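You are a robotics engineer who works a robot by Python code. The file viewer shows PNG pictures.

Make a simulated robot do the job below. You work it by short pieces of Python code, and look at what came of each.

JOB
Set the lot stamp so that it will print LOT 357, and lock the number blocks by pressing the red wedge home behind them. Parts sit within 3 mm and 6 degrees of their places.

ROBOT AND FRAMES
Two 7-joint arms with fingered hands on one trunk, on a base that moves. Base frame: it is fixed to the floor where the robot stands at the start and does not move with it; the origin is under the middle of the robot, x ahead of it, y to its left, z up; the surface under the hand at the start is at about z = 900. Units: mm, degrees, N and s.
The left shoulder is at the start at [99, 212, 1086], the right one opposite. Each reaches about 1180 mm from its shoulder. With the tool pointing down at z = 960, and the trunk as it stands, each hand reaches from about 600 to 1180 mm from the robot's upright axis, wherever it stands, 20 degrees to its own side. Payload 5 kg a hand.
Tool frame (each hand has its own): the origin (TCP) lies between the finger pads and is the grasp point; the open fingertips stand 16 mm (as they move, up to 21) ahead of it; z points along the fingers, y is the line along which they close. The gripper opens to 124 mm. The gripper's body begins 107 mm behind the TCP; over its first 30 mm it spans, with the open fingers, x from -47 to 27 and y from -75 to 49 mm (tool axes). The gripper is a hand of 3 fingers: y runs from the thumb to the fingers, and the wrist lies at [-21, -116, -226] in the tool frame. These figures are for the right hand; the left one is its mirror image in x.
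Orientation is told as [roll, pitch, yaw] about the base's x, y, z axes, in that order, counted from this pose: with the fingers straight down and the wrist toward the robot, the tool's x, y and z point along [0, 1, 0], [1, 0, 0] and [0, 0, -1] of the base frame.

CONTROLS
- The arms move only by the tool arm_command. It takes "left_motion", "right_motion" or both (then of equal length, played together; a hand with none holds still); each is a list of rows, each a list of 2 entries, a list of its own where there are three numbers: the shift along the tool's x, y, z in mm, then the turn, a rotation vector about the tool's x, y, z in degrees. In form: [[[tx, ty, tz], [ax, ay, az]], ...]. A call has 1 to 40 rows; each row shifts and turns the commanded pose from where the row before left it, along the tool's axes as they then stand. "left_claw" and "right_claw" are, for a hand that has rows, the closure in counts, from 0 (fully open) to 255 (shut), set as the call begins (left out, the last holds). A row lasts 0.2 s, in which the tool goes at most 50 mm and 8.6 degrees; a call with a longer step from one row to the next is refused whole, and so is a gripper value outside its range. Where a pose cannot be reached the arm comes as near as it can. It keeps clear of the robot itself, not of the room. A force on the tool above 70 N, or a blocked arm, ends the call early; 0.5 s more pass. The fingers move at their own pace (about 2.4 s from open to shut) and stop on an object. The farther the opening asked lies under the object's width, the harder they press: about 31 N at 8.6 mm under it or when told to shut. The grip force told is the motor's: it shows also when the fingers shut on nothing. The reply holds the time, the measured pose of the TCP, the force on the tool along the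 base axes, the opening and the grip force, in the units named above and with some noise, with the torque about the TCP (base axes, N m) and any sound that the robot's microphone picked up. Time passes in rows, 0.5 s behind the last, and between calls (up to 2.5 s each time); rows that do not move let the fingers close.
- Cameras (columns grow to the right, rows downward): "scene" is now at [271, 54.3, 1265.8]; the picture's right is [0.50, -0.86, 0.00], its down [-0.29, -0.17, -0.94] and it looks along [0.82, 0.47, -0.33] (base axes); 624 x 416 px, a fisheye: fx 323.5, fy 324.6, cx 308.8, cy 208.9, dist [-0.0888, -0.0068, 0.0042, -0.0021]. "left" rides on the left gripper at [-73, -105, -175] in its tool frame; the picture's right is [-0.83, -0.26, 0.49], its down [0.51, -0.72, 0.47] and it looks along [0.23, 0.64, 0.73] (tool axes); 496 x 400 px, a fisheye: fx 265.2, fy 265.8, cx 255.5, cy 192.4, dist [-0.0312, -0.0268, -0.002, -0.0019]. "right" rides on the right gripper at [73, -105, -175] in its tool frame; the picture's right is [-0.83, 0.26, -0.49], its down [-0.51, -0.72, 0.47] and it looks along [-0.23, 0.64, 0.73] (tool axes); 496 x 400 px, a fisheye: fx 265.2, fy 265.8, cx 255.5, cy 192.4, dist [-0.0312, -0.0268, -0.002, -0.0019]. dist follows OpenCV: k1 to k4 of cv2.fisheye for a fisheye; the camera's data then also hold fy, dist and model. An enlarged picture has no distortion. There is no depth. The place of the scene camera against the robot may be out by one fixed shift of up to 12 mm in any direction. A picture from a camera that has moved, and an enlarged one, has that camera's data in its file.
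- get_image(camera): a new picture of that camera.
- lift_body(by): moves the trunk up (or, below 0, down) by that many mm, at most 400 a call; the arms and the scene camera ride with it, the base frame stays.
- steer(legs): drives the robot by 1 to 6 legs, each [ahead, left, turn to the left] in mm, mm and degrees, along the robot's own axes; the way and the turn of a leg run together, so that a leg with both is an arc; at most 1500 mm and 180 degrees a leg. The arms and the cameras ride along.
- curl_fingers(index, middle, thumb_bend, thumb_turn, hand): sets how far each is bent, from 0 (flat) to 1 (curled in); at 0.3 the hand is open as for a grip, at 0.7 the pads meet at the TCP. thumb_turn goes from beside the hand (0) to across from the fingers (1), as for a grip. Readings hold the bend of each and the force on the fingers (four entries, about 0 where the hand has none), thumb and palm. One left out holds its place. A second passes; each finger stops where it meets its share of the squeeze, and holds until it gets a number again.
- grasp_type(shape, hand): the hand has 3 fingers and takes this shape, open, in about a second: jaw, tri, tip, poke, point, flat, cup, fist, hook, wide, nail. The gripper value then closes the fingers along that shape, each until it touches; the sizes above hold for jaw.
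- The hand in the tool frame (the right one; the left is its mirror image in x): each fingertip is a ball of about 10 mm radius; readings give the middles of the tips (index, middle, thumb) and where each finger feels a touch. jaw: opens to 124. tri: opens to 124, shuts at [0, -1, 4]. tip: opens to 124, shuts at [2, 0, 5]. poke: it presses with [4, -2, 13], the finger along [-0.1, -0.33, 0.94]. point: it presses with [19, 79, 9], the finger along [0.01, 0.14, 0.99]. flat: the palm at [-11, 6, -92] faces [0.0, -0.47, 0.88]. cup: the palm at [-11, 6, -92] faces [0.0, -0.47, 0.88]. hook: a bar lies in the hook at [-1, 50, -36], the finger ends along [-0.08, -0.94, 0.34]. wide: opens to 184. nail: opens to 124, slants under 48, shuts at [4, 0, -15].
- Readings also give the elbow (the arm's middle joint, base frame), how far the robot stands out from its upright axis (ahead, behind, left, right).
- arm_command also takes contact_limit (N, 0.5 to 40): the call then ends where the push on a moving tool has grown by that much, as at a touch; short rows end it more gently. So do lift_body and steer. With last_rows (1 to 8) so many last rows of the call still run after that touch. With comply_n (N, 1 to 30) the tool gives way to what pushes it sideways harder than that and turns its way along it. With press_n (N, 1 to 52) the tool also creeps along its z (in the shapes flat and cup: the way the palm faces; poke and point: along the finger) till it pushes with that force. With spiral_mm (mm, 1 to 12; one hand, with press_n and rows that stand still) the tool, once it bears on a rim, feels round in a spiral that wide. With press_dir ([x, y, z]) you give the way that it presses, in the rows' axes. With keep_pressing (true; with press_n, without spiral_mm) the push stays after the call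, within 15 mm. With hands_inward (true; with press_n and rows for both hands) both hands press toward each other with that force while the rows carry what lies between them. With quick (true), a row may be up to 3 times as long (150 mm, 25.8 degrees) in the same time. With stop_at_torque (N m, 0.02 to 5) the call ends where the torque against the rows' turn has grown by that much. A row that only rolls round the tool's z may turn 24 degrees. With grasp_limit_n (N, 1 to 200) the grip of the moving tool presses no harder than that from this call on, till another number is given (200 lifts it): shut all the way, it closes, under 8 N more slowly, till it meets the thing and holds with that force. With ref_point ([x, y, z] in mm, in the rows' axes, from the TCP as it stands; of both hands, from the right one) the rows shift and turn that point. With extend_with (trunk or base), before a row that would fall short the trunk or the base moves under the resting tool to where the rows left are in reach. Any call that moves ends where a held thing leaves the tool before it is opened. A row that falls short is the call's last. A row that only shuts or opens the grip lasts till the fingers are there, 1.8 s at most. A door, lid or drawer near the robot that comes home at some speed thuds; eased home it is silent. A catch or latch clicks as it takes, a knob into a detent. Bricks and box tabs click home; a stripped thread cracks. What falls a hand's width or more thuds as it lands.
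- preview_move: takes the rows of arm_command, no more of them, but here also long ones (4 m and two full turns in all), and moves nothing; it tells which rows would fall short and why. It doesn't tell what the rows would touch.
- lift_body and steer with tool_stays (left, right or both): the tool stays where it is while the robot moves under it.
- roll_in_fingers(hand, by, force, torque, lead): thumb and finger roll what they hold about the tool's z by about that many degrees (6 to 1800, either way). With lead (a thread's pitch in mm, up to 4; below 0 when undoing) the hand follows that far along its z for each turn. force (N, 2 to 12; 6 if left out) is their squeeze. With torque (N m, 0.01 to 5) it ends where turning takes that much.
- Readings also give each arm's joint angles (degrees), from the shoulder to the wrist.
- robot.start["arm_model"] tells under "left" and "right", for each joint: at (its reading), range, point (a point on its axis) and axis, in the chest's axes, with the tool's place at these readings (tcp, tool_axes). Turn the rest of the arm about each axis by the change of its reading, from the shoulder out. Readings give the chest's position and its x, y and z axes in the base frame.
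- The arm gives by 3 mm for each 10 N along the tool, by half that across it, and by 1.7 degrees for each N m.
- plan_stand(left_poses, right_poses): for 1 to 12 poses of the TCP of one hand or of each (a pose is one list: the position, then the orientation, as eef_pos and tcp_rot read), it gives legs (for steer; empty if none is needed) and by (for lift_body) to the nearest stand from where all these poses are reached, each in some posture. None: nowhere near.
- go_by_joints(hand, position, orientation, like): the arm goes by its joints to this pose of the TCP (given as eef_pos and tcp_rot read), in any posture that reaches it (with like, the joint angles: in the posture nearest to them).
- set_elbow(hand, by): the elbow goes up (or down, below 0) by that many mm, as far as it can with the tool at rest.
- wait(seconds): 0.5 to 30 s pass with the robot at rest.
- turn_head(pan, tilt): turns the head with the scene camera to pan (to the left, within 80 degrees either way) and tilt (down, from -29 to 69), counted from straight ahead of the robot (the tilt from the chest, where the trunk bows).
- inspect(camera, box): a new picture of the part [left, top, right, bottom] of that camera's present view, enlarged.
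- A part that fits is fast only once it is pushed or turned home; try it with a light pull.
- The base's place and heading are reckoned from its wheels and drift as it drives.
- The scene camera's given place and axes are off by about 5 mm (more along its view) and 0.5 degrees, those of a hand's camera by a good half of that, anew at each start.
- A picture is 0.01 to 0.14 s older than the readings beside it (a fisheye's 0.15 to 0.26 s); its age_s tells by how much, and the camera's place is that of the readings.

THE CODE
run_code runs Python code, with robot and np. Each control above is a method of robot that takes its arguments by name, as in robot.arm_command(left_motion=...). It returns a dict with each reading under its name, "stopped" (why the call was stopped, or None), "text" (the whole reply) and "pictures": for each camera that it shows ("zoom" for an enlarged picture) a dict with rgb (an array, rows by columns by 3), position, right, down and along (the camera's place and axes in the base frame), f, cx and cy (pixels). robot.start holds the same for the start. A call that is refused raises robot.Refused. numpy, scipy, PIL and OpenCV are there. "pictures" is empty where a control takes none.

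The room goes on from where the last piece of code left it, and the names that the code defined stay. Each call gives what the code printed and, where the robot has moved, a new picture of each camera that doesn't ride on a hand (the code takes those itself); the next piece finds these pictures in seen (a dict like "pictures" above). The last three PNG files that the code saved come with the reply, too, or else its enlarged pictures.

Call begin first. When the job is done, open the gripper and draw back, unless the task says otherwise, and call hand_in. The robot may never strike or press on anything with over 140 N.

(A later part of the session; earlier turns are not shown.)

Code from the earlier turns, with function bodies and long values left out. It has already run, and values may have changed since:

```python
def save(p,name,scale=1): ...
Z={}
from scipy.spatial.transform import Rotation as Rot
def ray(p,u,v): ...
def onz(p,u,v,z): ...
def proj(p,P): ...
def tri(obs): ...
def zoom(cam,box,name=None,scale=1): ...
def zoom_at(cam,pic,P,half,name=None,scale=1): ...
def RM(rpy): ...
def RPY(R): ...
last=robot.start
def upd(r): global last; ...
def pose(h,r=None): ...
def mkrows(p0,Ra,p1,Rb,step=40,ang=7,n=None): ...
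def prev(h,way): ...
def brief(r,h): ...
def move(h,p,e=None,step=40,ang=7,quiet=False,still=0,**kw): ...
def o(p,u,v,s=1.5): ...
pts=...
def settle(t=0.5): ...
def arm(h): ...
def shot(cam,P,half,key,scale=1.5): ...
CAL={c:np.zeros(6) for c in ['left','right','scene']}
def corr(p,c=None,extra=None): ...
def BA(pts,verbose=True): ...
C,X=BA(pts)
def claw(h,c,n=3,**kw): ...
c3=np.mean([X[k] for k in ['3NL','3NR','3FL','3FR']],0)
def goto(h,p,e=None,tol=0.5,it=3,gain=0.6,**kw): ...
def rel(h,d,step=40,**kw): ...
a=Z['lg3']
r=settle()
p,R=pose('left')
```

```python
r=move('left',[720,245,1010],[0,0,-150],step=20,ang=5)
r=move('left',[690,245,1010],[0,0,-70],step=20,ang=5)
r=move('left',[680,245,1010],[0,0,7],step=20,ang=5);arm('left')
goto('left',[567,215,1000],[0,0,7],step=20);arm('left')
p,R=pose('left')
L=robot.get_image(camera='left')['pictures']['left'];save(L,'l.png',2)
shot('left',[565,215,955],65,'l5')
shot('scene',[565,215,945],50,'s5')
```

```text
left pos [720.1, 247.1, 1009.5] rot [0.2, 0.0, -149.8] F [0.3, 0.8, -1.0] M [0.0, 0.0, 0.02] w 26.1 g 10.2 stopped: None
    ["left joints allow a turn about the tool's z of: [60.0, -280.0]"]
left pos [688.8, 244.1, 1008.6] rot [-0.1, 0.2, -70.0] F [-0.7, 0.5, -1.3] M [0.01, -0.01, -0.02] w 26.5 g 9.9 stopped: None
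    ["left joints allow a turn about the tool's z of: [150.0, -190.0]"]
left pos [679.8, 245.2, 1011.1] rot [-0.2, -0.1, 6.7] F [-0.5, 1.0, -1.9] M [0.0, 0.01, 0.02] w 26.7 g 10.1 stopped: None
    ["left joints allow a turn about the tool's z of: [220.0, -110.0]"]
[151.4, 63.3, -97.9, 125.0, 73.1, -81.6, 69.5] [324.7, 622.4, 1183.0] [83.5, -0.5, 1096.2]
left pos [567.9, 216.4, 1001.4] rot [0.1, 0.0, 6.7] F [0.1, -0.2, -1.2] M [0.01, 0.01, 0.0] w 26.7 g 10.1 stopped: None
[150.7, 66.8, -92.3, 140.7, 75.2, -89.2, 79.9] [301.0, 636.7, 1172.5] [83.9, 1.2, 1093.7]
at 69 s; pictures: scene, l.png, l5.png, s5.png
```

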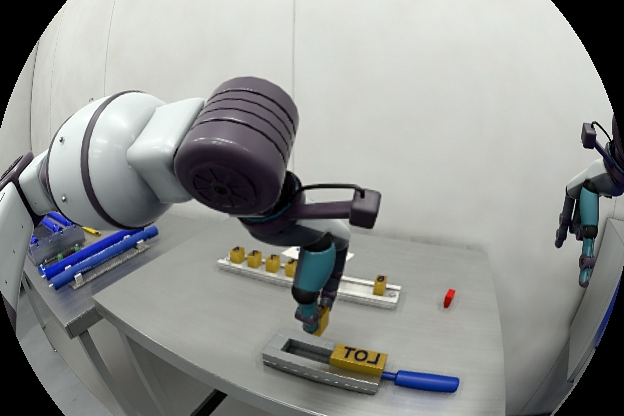

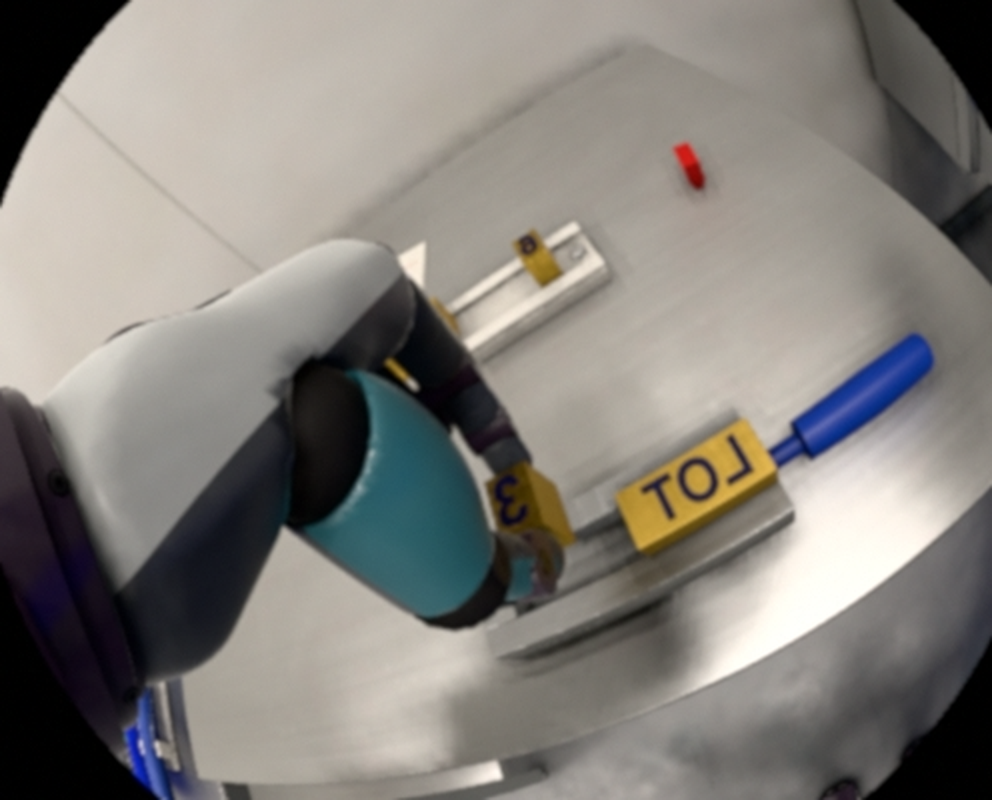

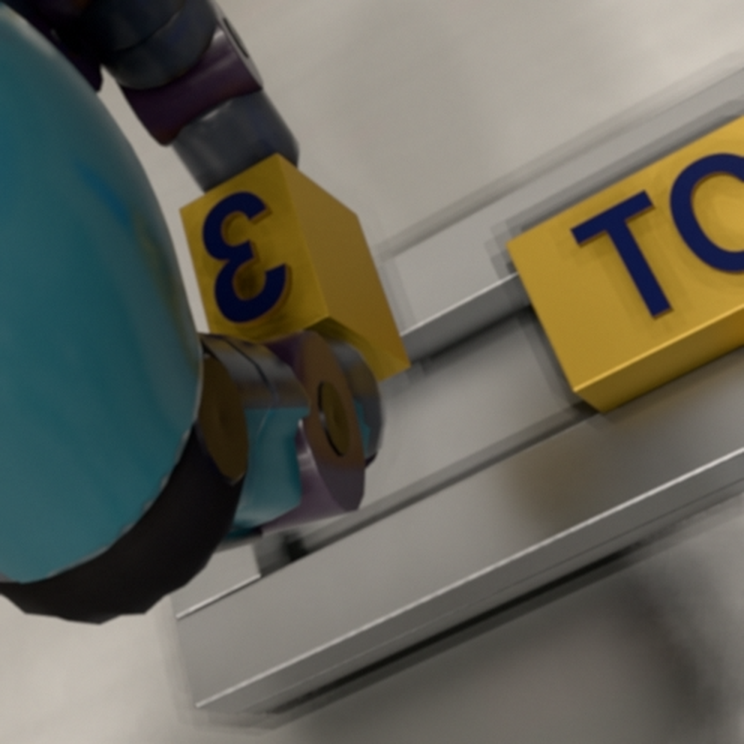

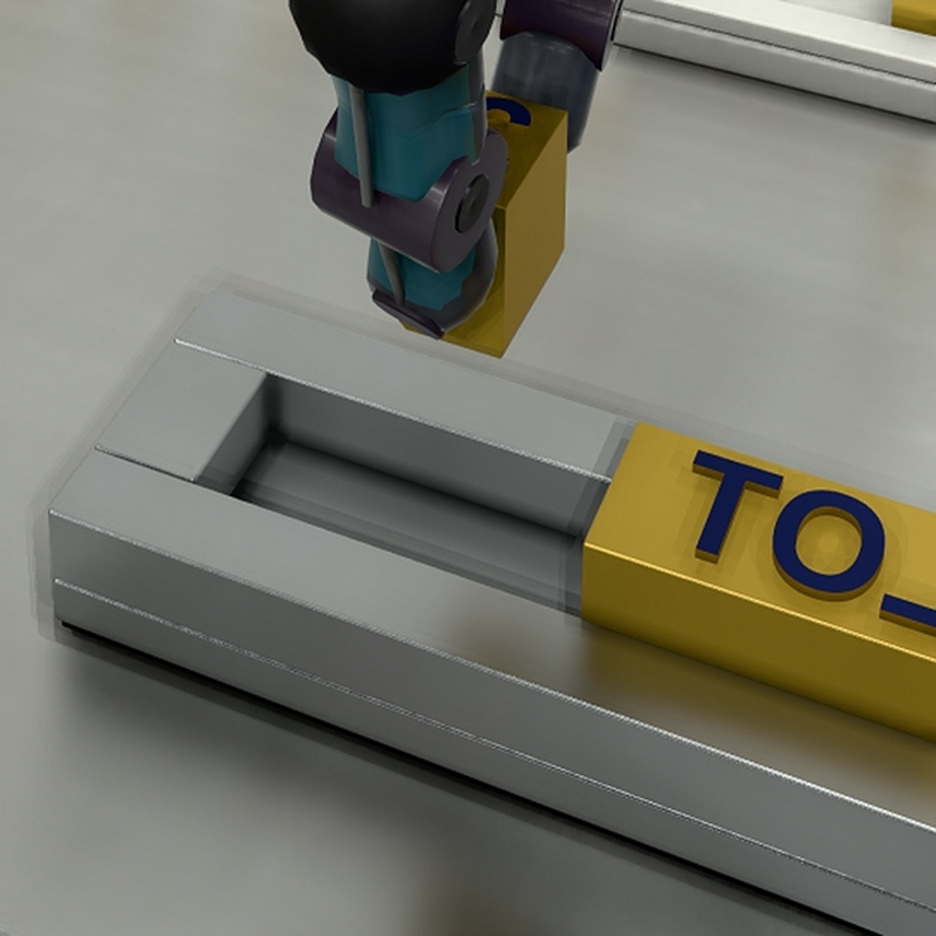

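```python
a=Z['l5'];s=Z['s5']
pts['L_NL']+=[o(a,574,390),o(s,584,543)];pts['L_FL']+=[o(a,507,245),o(s,637,422)]
pts['H_NL']+=[o(a,197,706),o(s,50,512)];pts['S_FL']+=[o(s,268,374)];pts['S_NL']+=[o(s,193,481)]
pts['h_tFR']=[o(a,278,153),o(s,567,111)];pts['h_tNR']=[o(a,329,317),o(s,502,208)]
pts['h_bFR']=[o(a,357,214),o(s,565,248)];pts['h_bNR']=[o(a,410,366),o(s,501,357)]
pts['L_NLr']=[o(a,601,412),o(s,583,621)]
C,X=BA(pts);CAL.update(C)
for k,v in X.items(): print(k,v)
p,R=pose('left');print(p)
for k in ['h_tFR','h_tNR','h_bFR','h_bNR']: print(k,R.T@(X[k]-p))
print('tFL',R.T@(onz(corr(a),*o(a,180,210)[1:],X['h_tFR'][2])-p))
```

```text
rms px 0.5045902406093227 max 2.4659553664900784
{'left': array([-2.71, -4.1 ,  7.38, -0.02, -0.38,  0.17]), 'right': array([ 2.1 ,  1.07, -3.31,  0.09,  0.01, -0.06]), 'scene': array([-1.31,  4.39,  1.39,  0.57, -0.18, -0.05])}
[[-0.06 -0.06  0.05  0.03 -0.02 -0.01]
 [ 0.01 -0.03  0.02  0.02  0.01 -0.01]
 [-0.03 -0.25 -0.    0.05 -0.01 -0.02]
 [ 0.02  0.3  -0.04 -0.08  0.02  0.05]
 [ 0.04 -0.05  0.01  0.01  0.02  0.04]
 [ 0.01 -0.12 -0.05  0.03  0.01  0.02]
 [ 0.09  0.01  0.1  -0.    0.01 -0.02]
 [-0.04  0.09  0.01 -0.02 -0.02 -0.02]
 [-0.01  0.   -0.02 -0.02  0.   -0.01]
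 [ 0.05  0.08 -0.05 -0.01  0.   -0.01]
 [ 0.15 -0.17  0.16  0.04 -0.   -0.04]
 [-0.27  0.15 -0.1  -0.03 -0.04  0.  ]
 [ 0.03  0.06  0.   -0.    0.01  0.03]
 [ 0.04  0.01 -0.03 -0.01  0.01 -0.01]
 [-0.04 -0.03 -0.    0.   -0.01  0.02]]
5NL [752.85 295.43 943.96]
5NR [755.14 276.22 944.1 ]
5FR [784.54 279.95 944.06]
5FL [782.03 299.33 944.19]
3NL [758.58 250.11 943.99]
3NR [761.01 230.67 944.03]
3FR [790.43 234.27 943.81]
3FL [787.88 253.73 943.96]
H_NL [523.39 280.46 927.12]
H_FL [586.27 288.44 927.02]
S_NL [542.58 262.11 927.15]
S_FL [572.34 265.58 927.21]
L_NL [551.94 186.29 943.17]
L_FL [581.89 190.24 942.93]
W_NL [802.63  66.48 925.41]
W_NR [800.59  52.79 925.35]
W_FR [830.66  48.56 925.01]
W_FL [832.47  62.31 925.26]
W_kL [802.41  66.54 908.73]
W_kR [800.57  52.56 908.98]
W_bL [803.47  63.   897.56]
W_bR [802.34  55.81 897.97]
h_tFR [ 585.01  207.56 1001.87]
h_tNR [ 554.91  204.45 1002.81]
h_bFR [584.54 207.24 972.68]
h_bNR [555.55 204.85 971.42]
L_NLr [552.16 186.42 925.75]
[ 567.9  216.4 1001.4]
h_tFR [-10.77  15.96  -0.49]
h_tNR [-10.35 -14.3   -1.42]
h_bFR [-11.09  15.46  28.7 ]
h_bNR [-10.08 -13.61  29.96]
tFL [ 8.49 15.81 -0.46]
at 69 s; pictures: none, as the robot has not moved
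```

```python
Lc=(X['L_NL']+X['L_FL'])/2;Sc=(X['S_NL']+X['S_FL'])/2
U=(Sc-Lc)*[1,1,0];U/=np.linalg.norm(U);V=np.array([U[1],-U[0],0]);YAW=np.degrees(np.arctan2(V[1],V[0]));print(U,V,YAW)
def HP(u,v,z): return np.array([Lc[0],Lc[1],0])+u*U+v*V+[0,0,z]
def HC(P): d=np.array(P)-[Lc[0],Lc[1],0];return np.array([d@U,d@V,d[2]])
prev('right',[([700,60,1010],[0,0,70])])
r=move('right',[700,60,1010],[0,0,70]);arm('right')
goto('left',HP(16,-0.8,963),[0,0,YAW],step=8);arm('left');print(HC(pose('left')[0]))
shot('left',HP(10,0,940),45,'l6')
shot('scene',HP(10,0,940),28,'s6')
shot('right',HP(10,0,940),32,'r6')
```

```text
[-0.12  0.99 -0.  ] [0.99 0.12 0.  ] 7.129011091893485
right every row is in reach
right fingertips at the last pose, as now bent (base frame): [[722.0, 125.0, 1007.0], [711.0, 54.0, 1068.0], [676.0, -6.0, 1009.0]]
right pos [699.6, 59.1, 1009.3] rot [0.1, -0.2, 70.1] F [0.1, 0.1, 0.9] M [0.0, -0.01, 0.01] w 118.9 g 0.1 stopped: None
    ["right joints allow a turn about the tool's z of: [190.0, -160.0]"]
[126.8, 33.2, -71.2, 104.8, 93.8, -71.1, 2.3] [518.6, -448.5, 1090.4] [84.8, -0.8, 1090.2]
left pos [564.2, 205.5, 962.0] rot [-0.3, -0.1, 7.4] F [-0.1, 0.5, -2.3] M [0.0, 0.01, -0.04] w 26.7 g 9.8 stopped: None
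[146.5, 66.1, -94.1, 143.0, 69.6, -88.0, 84.2] [313.7, 634.5, 1159.8] [84.1, 1.2, 1096.7]
[ 17.44  -0.55 962.  ]
at 77 s; pictures: scene, l6.png, s6.png, r6.png
```

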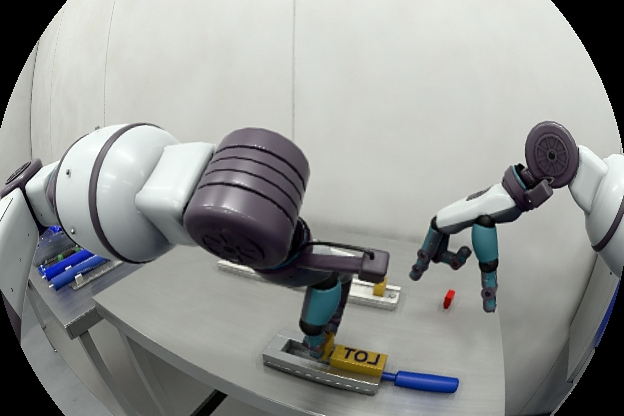

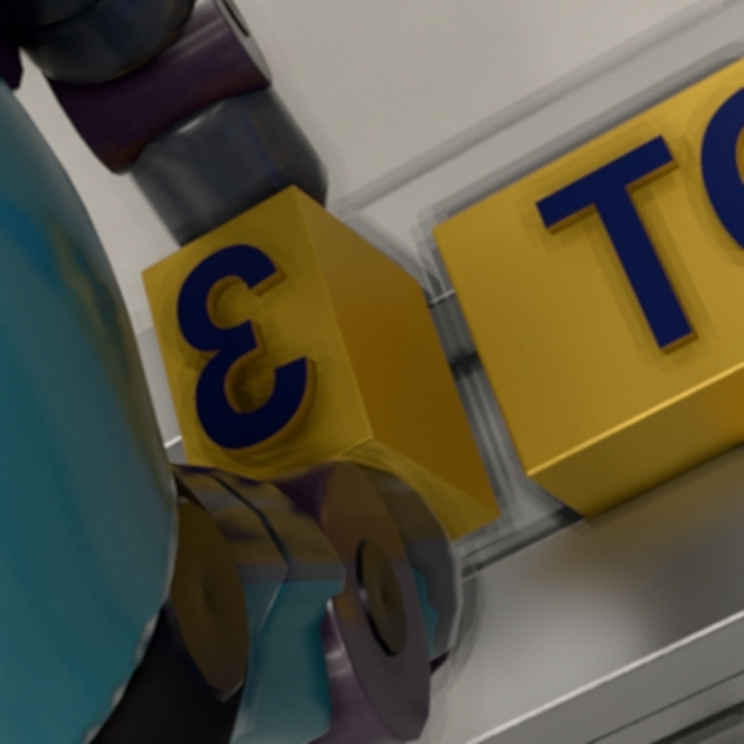

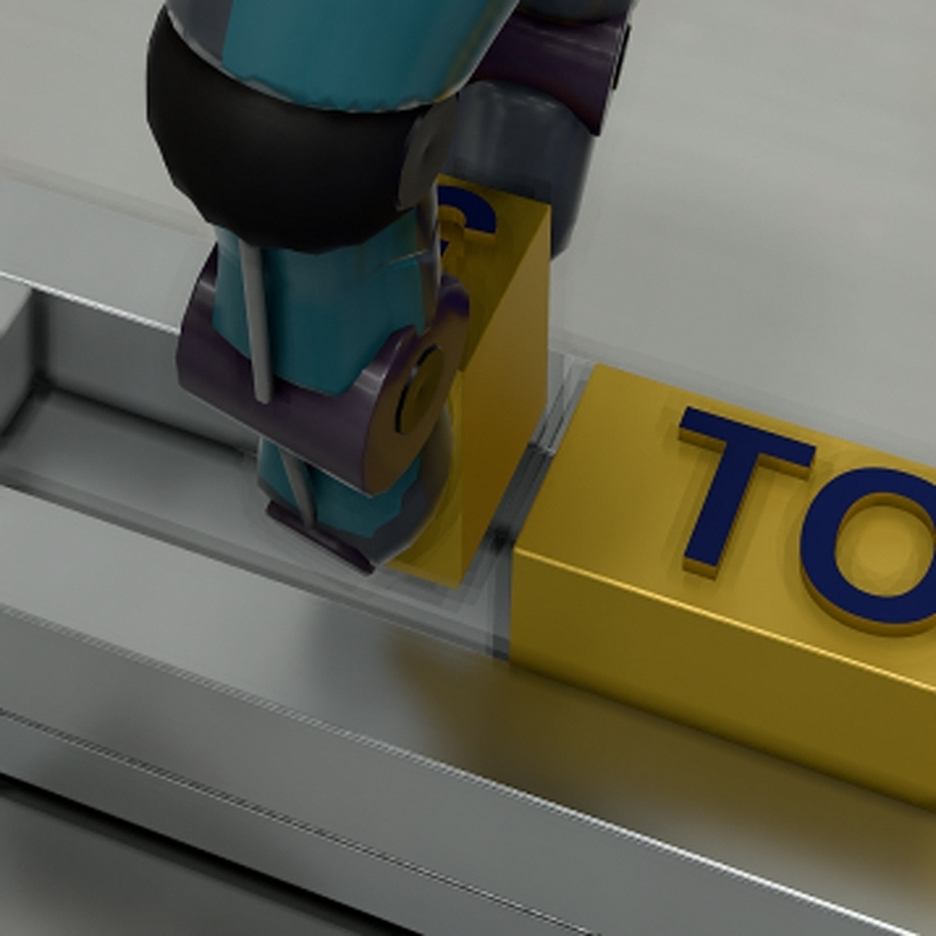

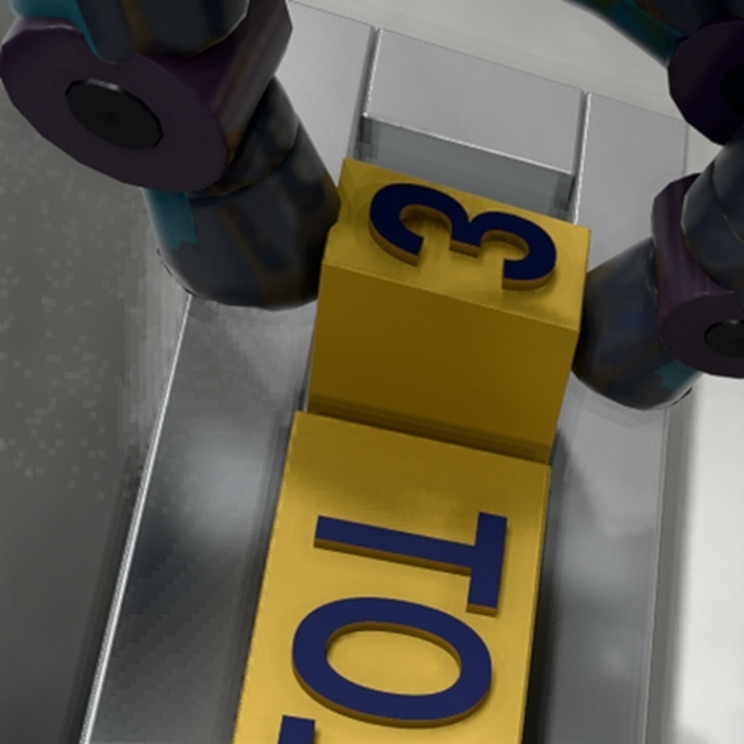

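```python
a=Z['l6'];s=Z['s6'];b=Z['r6']
pts['L_NL']+=[o(a,528,475),o(s,514,547),o(b,295,411)];pts['L_FL']+=[o(a,433,229),o(s,596,365),o(b,550,464)]
pts['L_NLr']+=[o(a,588,521),o(s,510,661)]
pts['S_FL']+=[o(s,32,287),o(b,576,176)];pts['S_NL']+=[o(b,364,115)]
pts['i_tFR']=[o(a,292,184),o(s,550,205),o(b,580,331)];pts['i_tNR']=[o(a,372,438),o(b,324,263)]
pts['i_tFL']=[o(a,141,272),o(b,590,228)]
pts['i_bFR']=[o(a,421,284),o(s,546,407)];pts['i_bNR']=[o(a,499,516),o(s,461,588)]
C,X=BA(pts,False);CAL.update(C);print(C)
Lc=(X['L_NL']+X['L_FL'])/2;Sc=(X['S_NL']+X['S_FL'])/2
U=(Sc-Lc)*[1,1,0];U/=np.linalg.norm(U);V=np.array([U[1],-U[0],0]);YAW=np.degrees(np.arctan2(V[1],V[0]));print(YAW)
for k,v in X.items():
    if k[0] in 'iLSH': print(k,HC(v))
print('tNL',HC(onz(corr(b),*o(b,344,158)[1:],X['i_tNR'][2])))
print(HC(pose('left')[0]))
for uv in [(375,28),(585,92)]: print(HC(onz(corr(b),*o(b,*uv)[1:],927)))
```

```text
{'left': array([-3.51, -4.57,  7.25, -0.07, -0.29,  0.11]), 'right': array([ 2.01,  1.52, -2.65,  0.15, -0.1 , -0.05]), 'scene': array([-1.48,  3.17,  2.38,  0.5 , -0.15, -0.09])}
7.104932808436016
H_NL [ 96.54 -31.76 928.69]
H_FL [ 96.71  31.41 928.57]
S_NL [ 76.03 -15.06 928.74]
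S_FL [ 76.01  15.06 928.6 ]
L_NL [ -0.13 -15.16 944.81]
L_FL [  0.13  15.16 944.4 ]
L_NLr [ -0.17 -15.75 928.77]
i_tFR [  6.85  16.07 964.84]
i_tNR [  7.04 -13.72 965.46]
i_tFL [ 26.37  15.84 964.82]
i_bFR [  5.94  14.37 936.35]
i_bNR [  7.01 -13.41 934.53]
tNL [ 27.45 -13.4  965.46]
[ 17.52  -0.72 962.  ]
[ 99.61 -15.56 927.  ]
[ 99.59  15.67 927.  ]
at 77 s; pictures: none, as the robot has not moved
```

```python
r=move('left',HP(15,-1.7,961),None,still=1);r=settle();print(HC(pose('left')[0]),last['left_mean force'])
r=move('left',HP(15,-1.7,946),None,step=1.0,contact_limit=3,still=1);r=settle();print(HC(pose('left')[0]),last['left_mean force'],last['left_tcp_rot'])
shot('left',HP(10,0,940),45,'l7')
shot('scene',HP(10,0,940),28,'s7')
shot('right',HP(10,0,940),32,'r7')
```

```text
left pos [563.8, 201.6, 961.9] rot [-0.3, -0.1, 7.4] F [0.5, -0.3, -0.7] M [0.01, 0.01, 0.0] w 26.7 g 10.3 stopped: None
    ["left joints allow a turn about the tool's z of: [250.0, -90.0]"]
[ 13.6   -1.62 962.  ] [0.0, 0.0, -1.6]
left pos [564.2, 203.0, 945.7] rot [-0.3, -0.1, 7.3] F [-1.0, 0.1, -2.3] M [-0.02, -0.03, 0.01] w 26.7 g 9.5 stopped: None
    ["left joints allow a turn about the tool's z of: [250.0, -90.0]"]
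[ 15.04  -1.03 945.8 ] [0.04, 0.18, -1.64] [-0.3, -0.1, 7.3]
at 83 s; pictures: scene, l7.png, s7.png, r7.png
```

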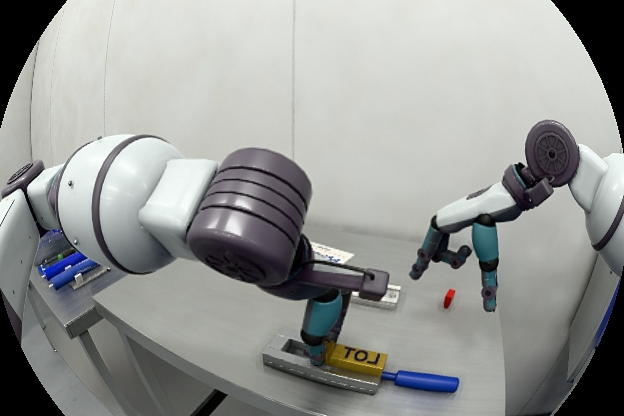

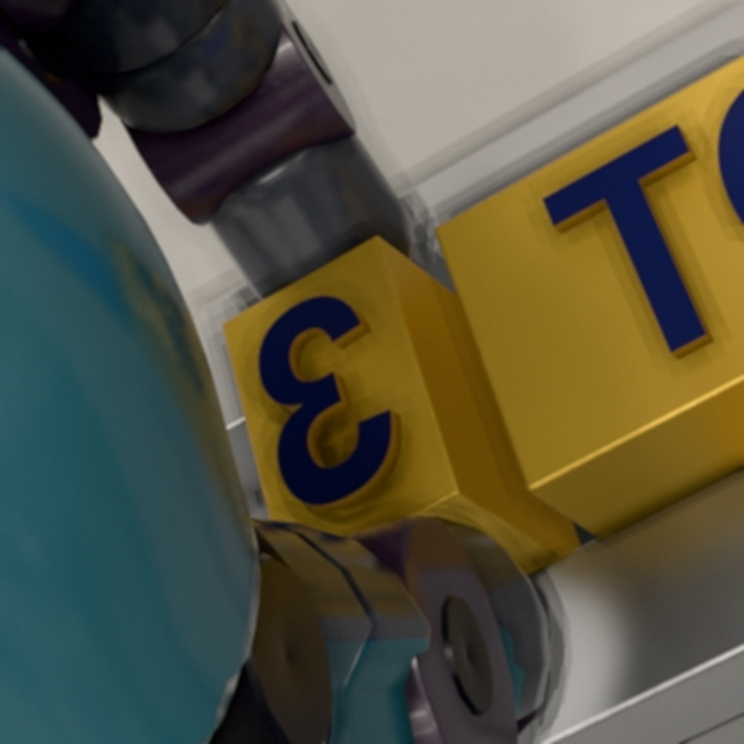

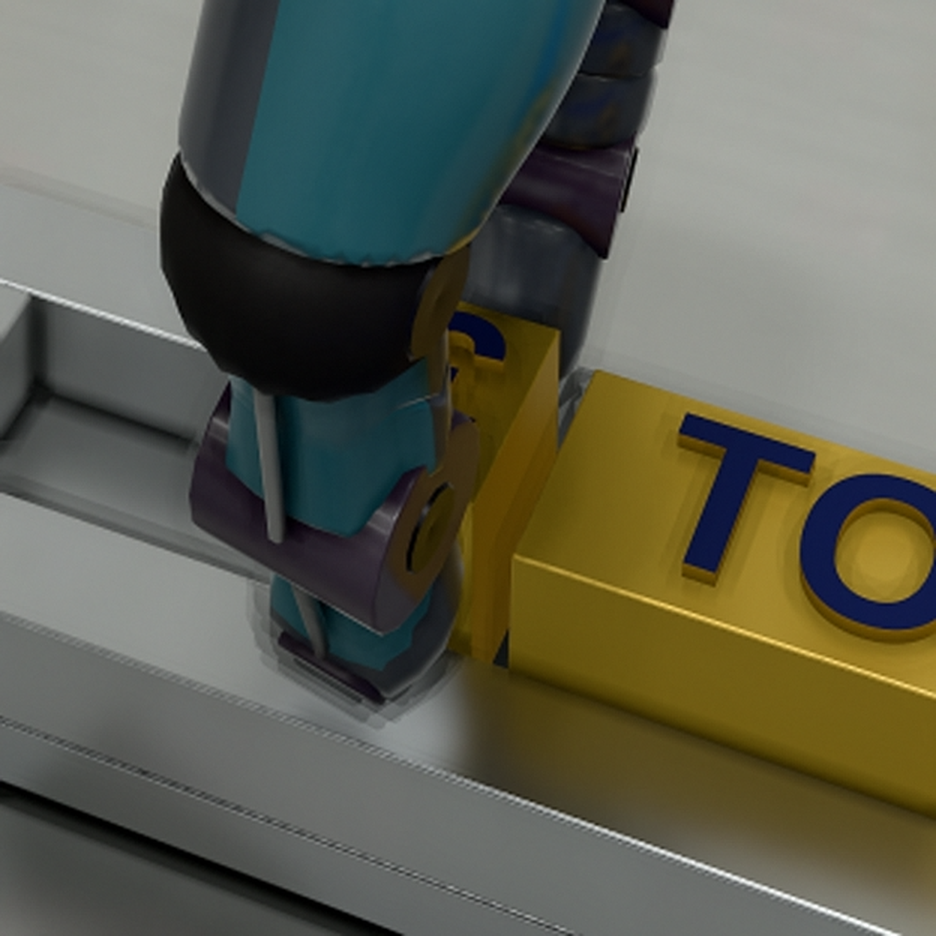

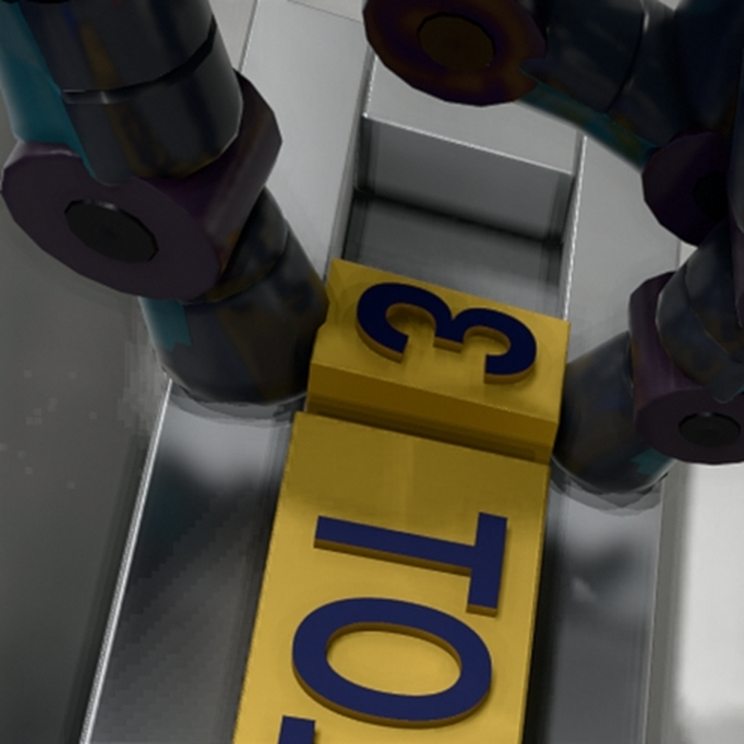

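```python
def st(h='left'):
    r=settle();print('HC',HC(pose(h)[0]),'F',r[h+'_mean force'],r[h+'_tcp_rot'],'w',r[h+'_width'],r[h+'_finger forces'])
def hrel(d,step=1.0,h='left',**kw):
    r=rel(h,d[0]*U+d[1]*V+np.array([0,0,d[2]]),step=step,quiet=True,**kw)
    ex=[l for l in r['text'].split('\n') if not l.startswith(('left','right','time_s','trunk','robot x','stands','chest','head'))]
    print('->',HC(pose(h)[0]),r[h+'_wrist_force'],ex);return r
hrel([0,0,-5],0.5,contact_limit=2.5);st()
hrel([0,0,1.0],0.5);st()
hrel([-6.5,0,0],0.5,contact_limit=2);st()
shot('left',HP(10,0,940),45,'l7')
shot('scene',HP(10,0,940),28,'s7')
shot('right',HP(10,0,940),32,'r7')
```

```text
-> [ 14.77  -1.37 944.7 ] [0.7, -0.3, -1.9] ["stopped in row 6 (left hand): the force on the tool changed by as much as was asked; the commanded pose now lies on the row's line, as far along as the tool got"]
HC [ 15.95  -1.12 944.9 ] F [0.49, -0.39, -0.89] [-0.3, -0.1, 7.3] w 25.8 [9.4, 0.0, 0.1, 0.0, 8.3, 0.1]
-> [ 15.68  -1.36 945.2 ] [1.2, 0.5, -1.3] []
HC [ 15.69  -1.45 945.2 ] F [2.04, 0.61, -1.54] [-0.3, -0.1, 7.4] w 25.7 [9.9, 0.1, 0.0, 0.1, 7.7, 0.0]
-> [ 11.19  -1.71 946.2 ] [0.7, 1.2, -2.2] ["stopped in row 13 (left hand): the force on the tool changed by as much as was asked; the commanded pose now lies on the row's line, as far along as the tool got"]
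HC [ 11.18  -1.61 946.2 ] F [-0.41, 1.35, -1.88] [-0.3, -0.1, 7.4] w 25.1 [8.8, 0.0, 0.0, 0.0, 8.9, 0.0]
at 90 s; pictures: scene, l7.png, s7.png, r7.png
```

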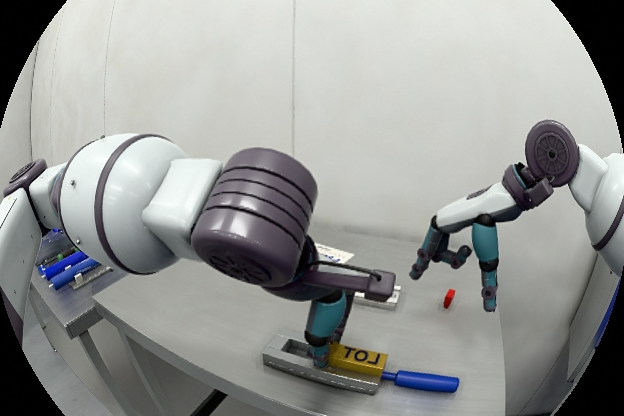

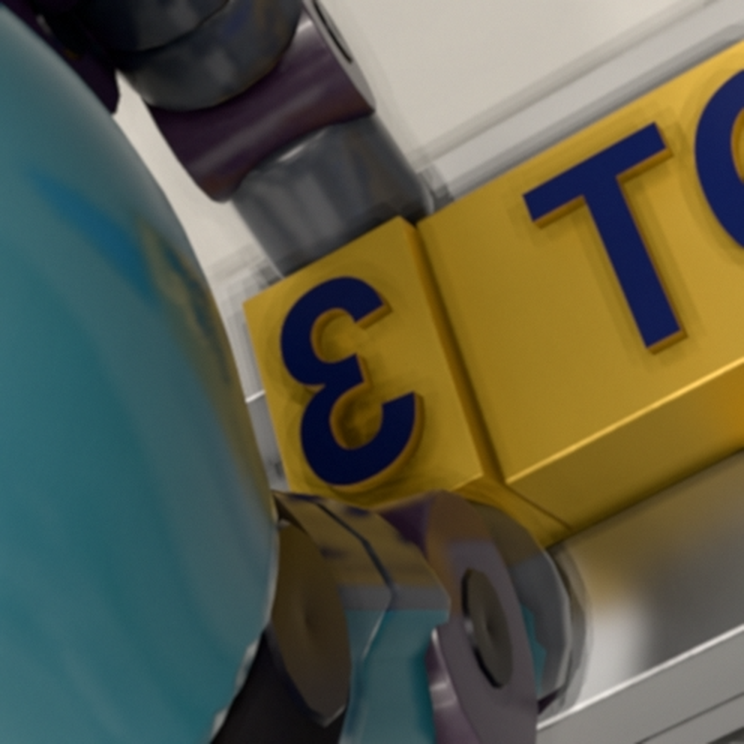

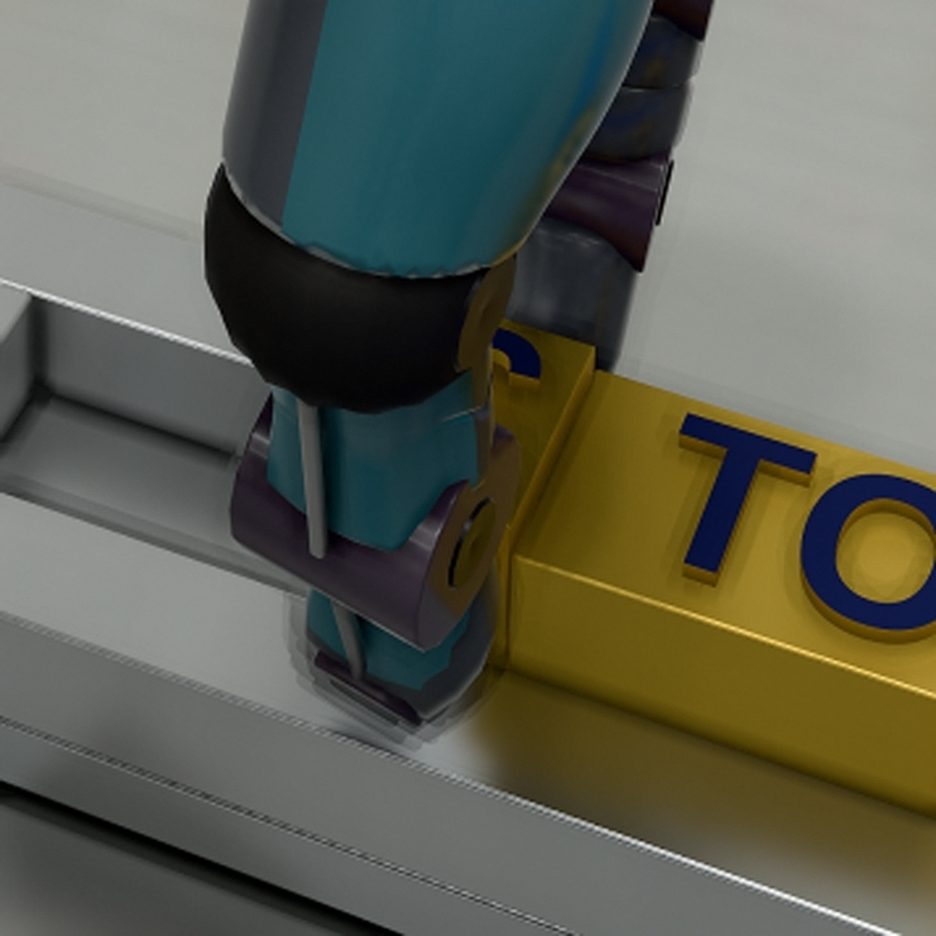

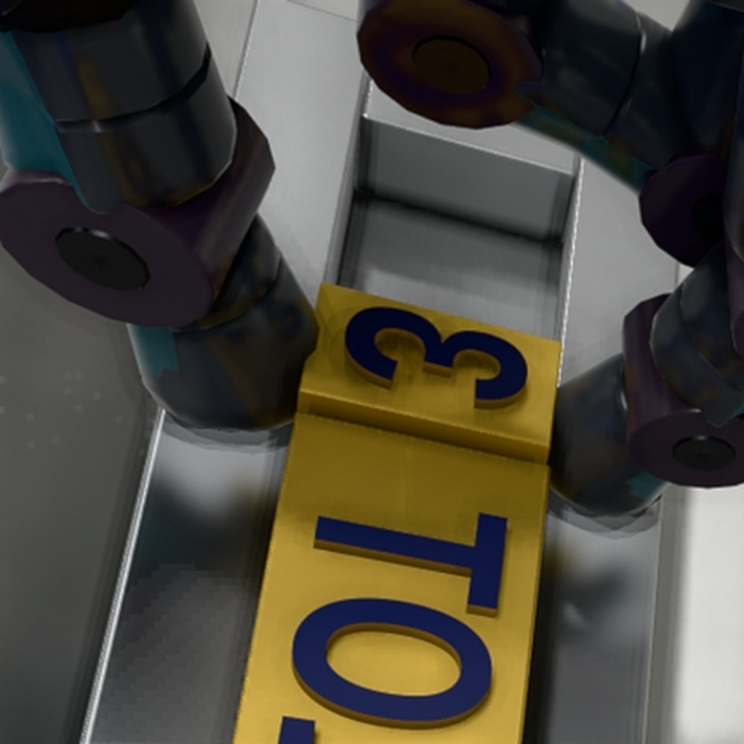

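```python
hrel([0.3,0,-1.2],0.5,contact_limit=3)
r=claw('left',190,3);r=claw('left',160,3);brief(r,'left')
hrel([0,0,25],5);hrel([0,0,35],15);st()
shot('left',HP(10,0,940),45,'l8')
shot('scene',HP(10,0,940),28,'s8')
shot('right',HP(10,0,940),32,'r8')
```

```text
-> [ 11.91  -1.02 944.4 ] [-0.8, 2.0, -1.2] []
190 30.9 0.0 [[-1.7, 25.8, 5.5], [13.1, -4.3, -59.5], [-0.5, -27.4, 3.6]] [0.0, 0.1, 0.1, 0.0, 0.1, 0.0] None
160 43.6 0.1 [[-1.1, 33.4, 5.3], [12.5, -4.5, -57.0], [-0.1, -34.3, 4.1]] [0.0, 0.2, 0.1, 0.0, 0.0, 0.0] None
left pos [566.0, 198.9, 944.8] rot [-0.3, -0.1, 7.4] F [-0.5, 0.9, -0.1] M [0.04, -0.01, 0.01] w 43.6 g 0.1 stopped: None
    ["left joints allow a turn about the tool's z of: [250.0, -90.0]"]
-> [  9.14  -0.66 969.  ] [-0.3, 0.6, -0.2] []
-> [   9.2    -3.57 1005.9 ] [-0.1, -0.1, -0.1] []
HC [   9.39   -3.45 1005.5 ] F [0.32, -0.4, -0.19] [-0.3, -0.1, 7.4] w 43.6 [0.1, 0.1, 0.1, 0.0, 0.0, 0.0]
at 96 s; pictures: scene, l8.png, s8.png, r8.png
```

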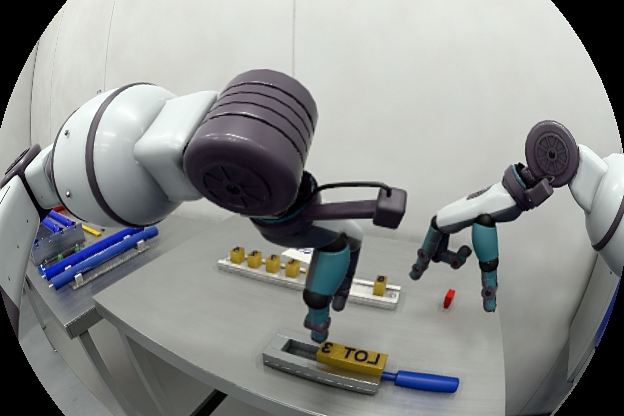

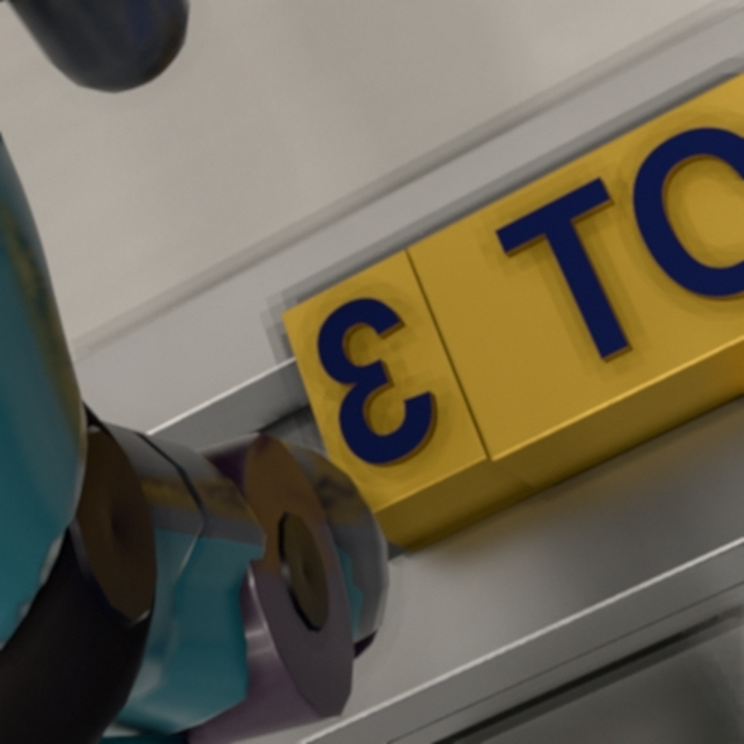

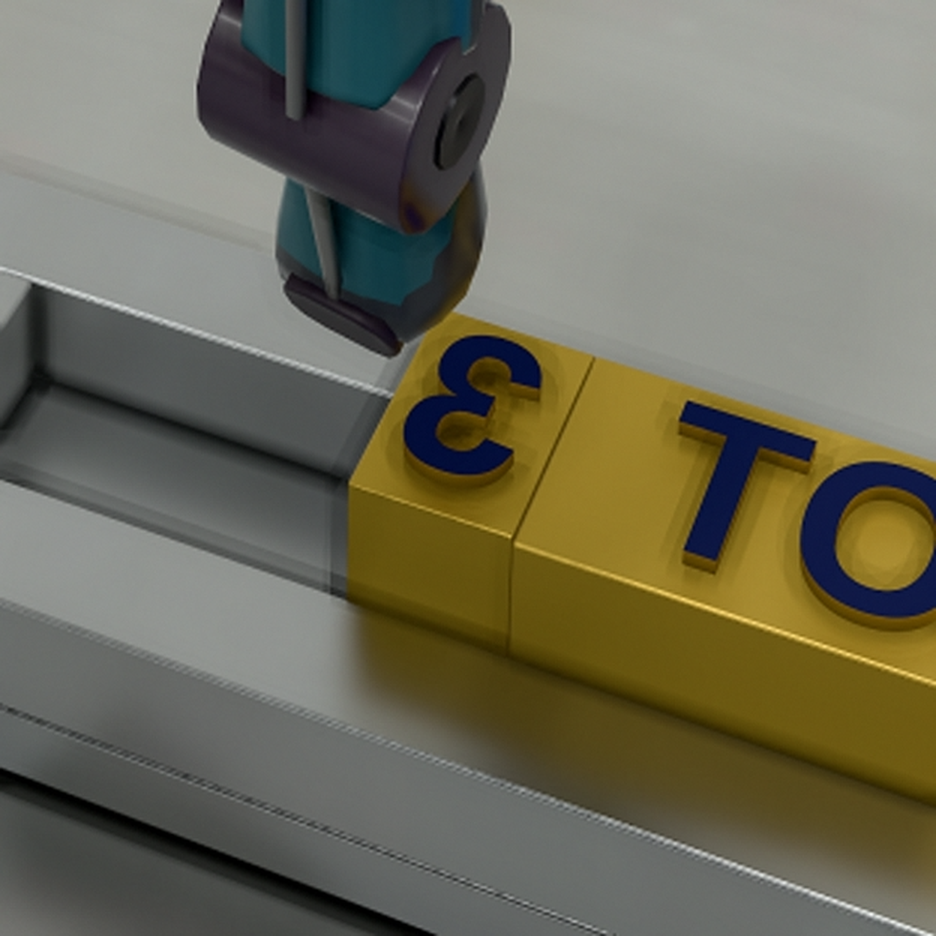

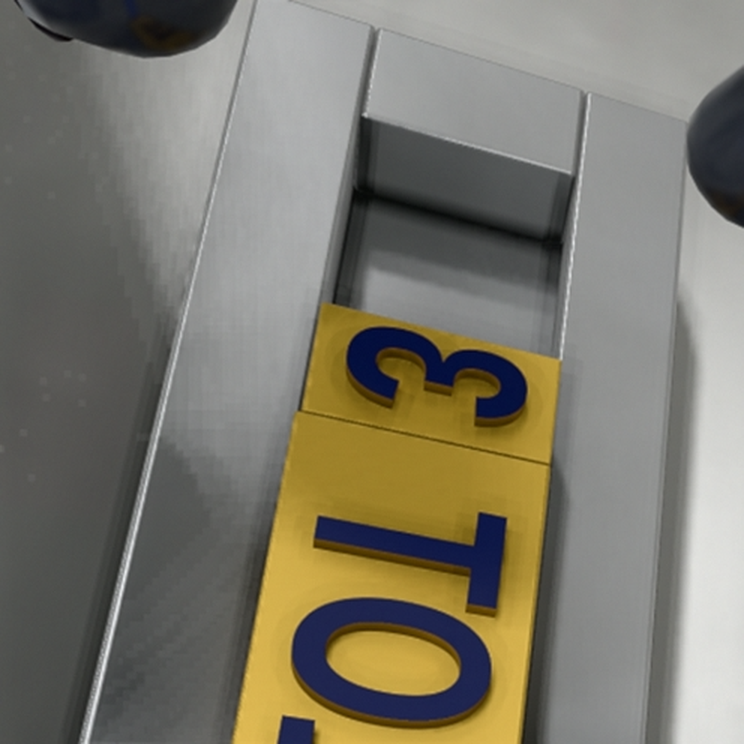

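```python
c5=np.mean([X[k] for k in ['5NL','5NR','5FL','5FR']],0);print(c5)
move('left',[c5[0],c5[1],1000],[0,0,7.2],step=30);arm('left')
claw('left',153,2)
goto('left',[c5[0],c5[1],968],[0,0,7.2],step=10,it=2)
r=move('left',[c5[0],c5[1],943],None,step=3,contact_limit=3,still=1);r=settle();brief(r,'left')
shot('left',c5,40,'lg5')
shot('scene',c5,25,'sg5')
```

```text
[768.55 287.69 944.72]
left pos [767.8, 286.1, 998.8] rot [0.1, 0.1, 7.1] F [-0.1, 0.1, 0.4] M [0.0, -0.01, 0.03] w 43.7 g 0.1 stopped: None
    ["left joints allow a turn about the tool's z of: [210.0, -130.0]"]
[145.9, 61.0, -95.2, 112.0, 71.4, -78.0, 59.9] [349.0, 614.4, 1160.9] [84.7, -0.5, 1087.4]
153 47.3 0.1 [[-0.8, 34.0, 4.3], [12.5, -4.5, -57.0], [0.0, -35.3, 4.4]] [0.0, 0.0, 0.1, 0.0, 0.1, 0.0] None
left pos [769.7, 288.7, 968.3] rot [0.1, 0.0, 7.1] F [0.4, -0.4, 0.1] M [0.01, -0.01, -0.01] w 47.3 g 0.1 stopped: None
left pos [768.3, 288.4, 943.3] rot [0.1, 0.0, 7.1] F [1.0, -0.2, -0.3] M [0.01, 0.05, -0.02] w 47.3 g 0.1 stopped: None
    ["left joints allow a turn about the tool's z of: [210.0, -130.0]"]
left pos [768.1, 288.4, 943.7] rot [0.1, 0.0, 7.1] F [-0.2, 0.2, -0.6] M [0.01, 0.02, 0.0] w 47.3 g 0.1 stopped: None
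at 106 s; pictures: scene, lg5.png, sg5.png
```

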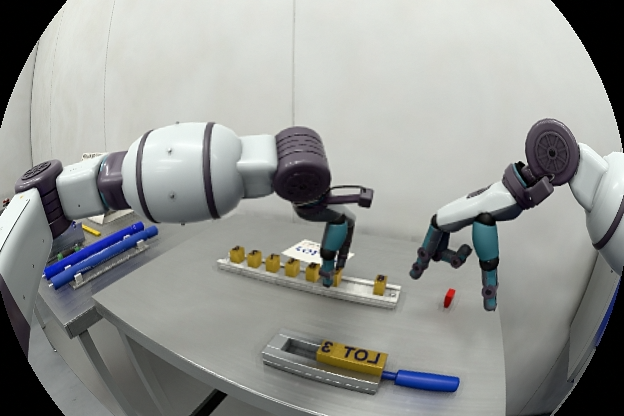

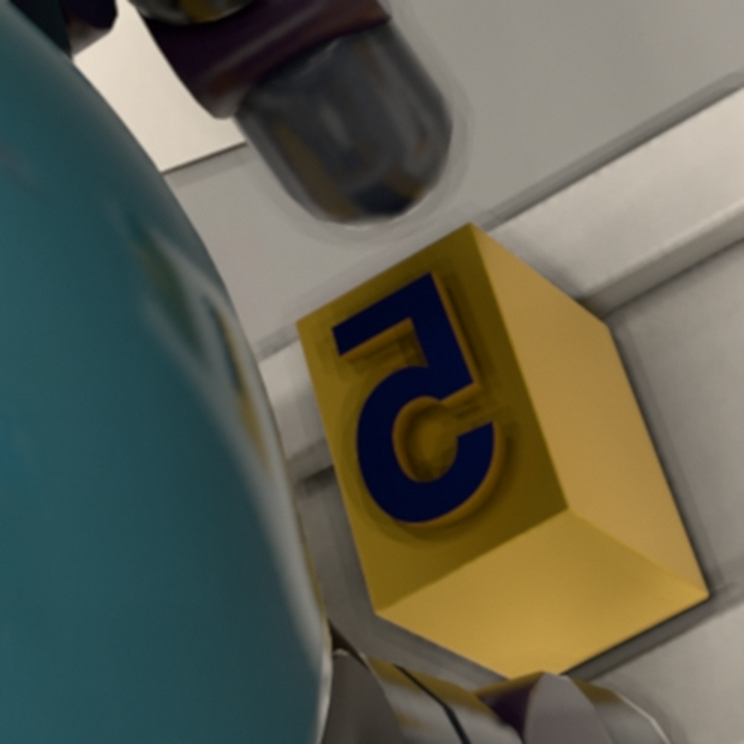

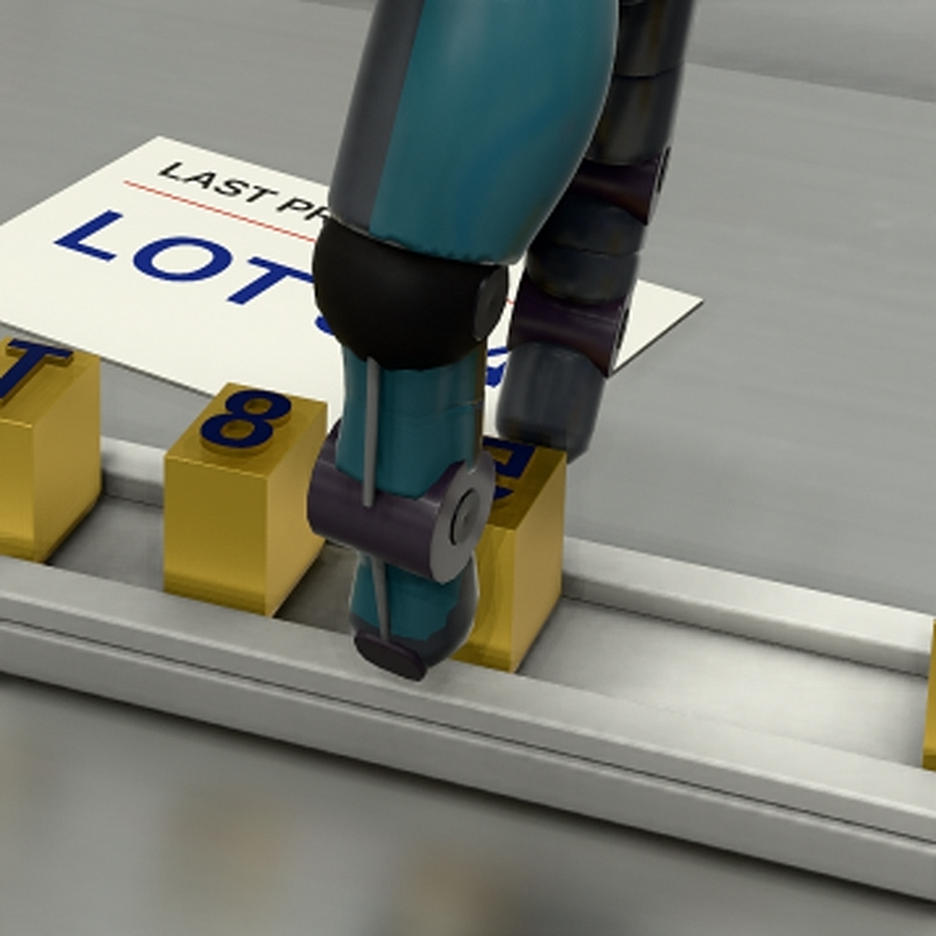

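```python
hrel([-0.7,0,-0.6],0.5,still=1);st()
r=claw('left',255,8,grasp_limit_n=10);brief(r,'left')
hrel([0,0,20],4);hrel([0,0,30],10);st()
p,R=pose('left')
shot('left',p,40,'lg5c')
assert 22<last['left_width']<32
move('left',HP(36,-1,995),[0,0,YAW],step=20)
goto('left',HP(36,-1,965),[0,0,YAW],step=8,it=2);st()
shot('left',HP(28,0,940),45,'l9')
shot('scene',HP(28,0,940),28,'s9')
shot('right',HP(28,0,940),32,'r9')
```

```text
-> [ 74.39 210.83 943.  ] [-0.6, -0.3, 1.4] []
HC [ 74.49 210.85 942.9 ] F [0.18, 0.18, -0.03] [0.1, 0.0, 7.1] w 47.3 [0.0, 0.1, 0.1, 0.0, 0.0, 0.1]
255 24.1 9.8 [[-2.1, 22.2, 5.0], [11.8, -4.8, -69.6], [0.8, -22.9, 3.0]] [9.3, 0.0, 0.0, 0.0, 9.3, 0.0] None
left pos [767.2, 288.2, 942.8] rot [0.1, 0.0, 7.1] F [0.2, 0.6, 0.1] M [0.0, 0.0, 0.01] w 24.1 g 9.8 stopped: None
    ["left joints allow a turn about the tool's z of: [210.0, -130.0]"]
-> [ 72.34 211.89 963.8 ] [0.6, 1.3, -2.9] []
-> [ 73.33 210.4  992.2 ] [-1.5, 0.1, -2.0] []
HC [ 73.41 210.61 992.6 ] F [0.06, 0.36, -1.46] [0.1, 0.0, 7.1] w 24.0 [9.1, 0.1, 0.0, 0.0, 9.1, 0.0]
left pos [563.4, 222.7, 994.7] rot [-0.2, -0.1, 7.2] F [0.4, -0.4, -2.0] M [-0.01, -0.01, -0.01] w 22.9 g 10.1 stopped: None
    ["left joints allow a turn about the tool's z of: [250.0, -90.0]"]
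left pos [561.3, 223.7, 965.5] rot [0.3, 0.3, 7.2] F [0.1, 0.0, -1.2] M [-0.01, 0.0, 0.0] w 22.9 g 10.2 stopped: None
HC [ 35.94  -1.35 965.4 ] F [-0.08, 0.3, -1.12] [0.3, 0.3, 7.2] w 22.9 [8.7, 0.0, 0.0, 0.1, 8.6, 0.0]
at 120 s; pictures: scene, l9.png, s9.png, r9.png
```

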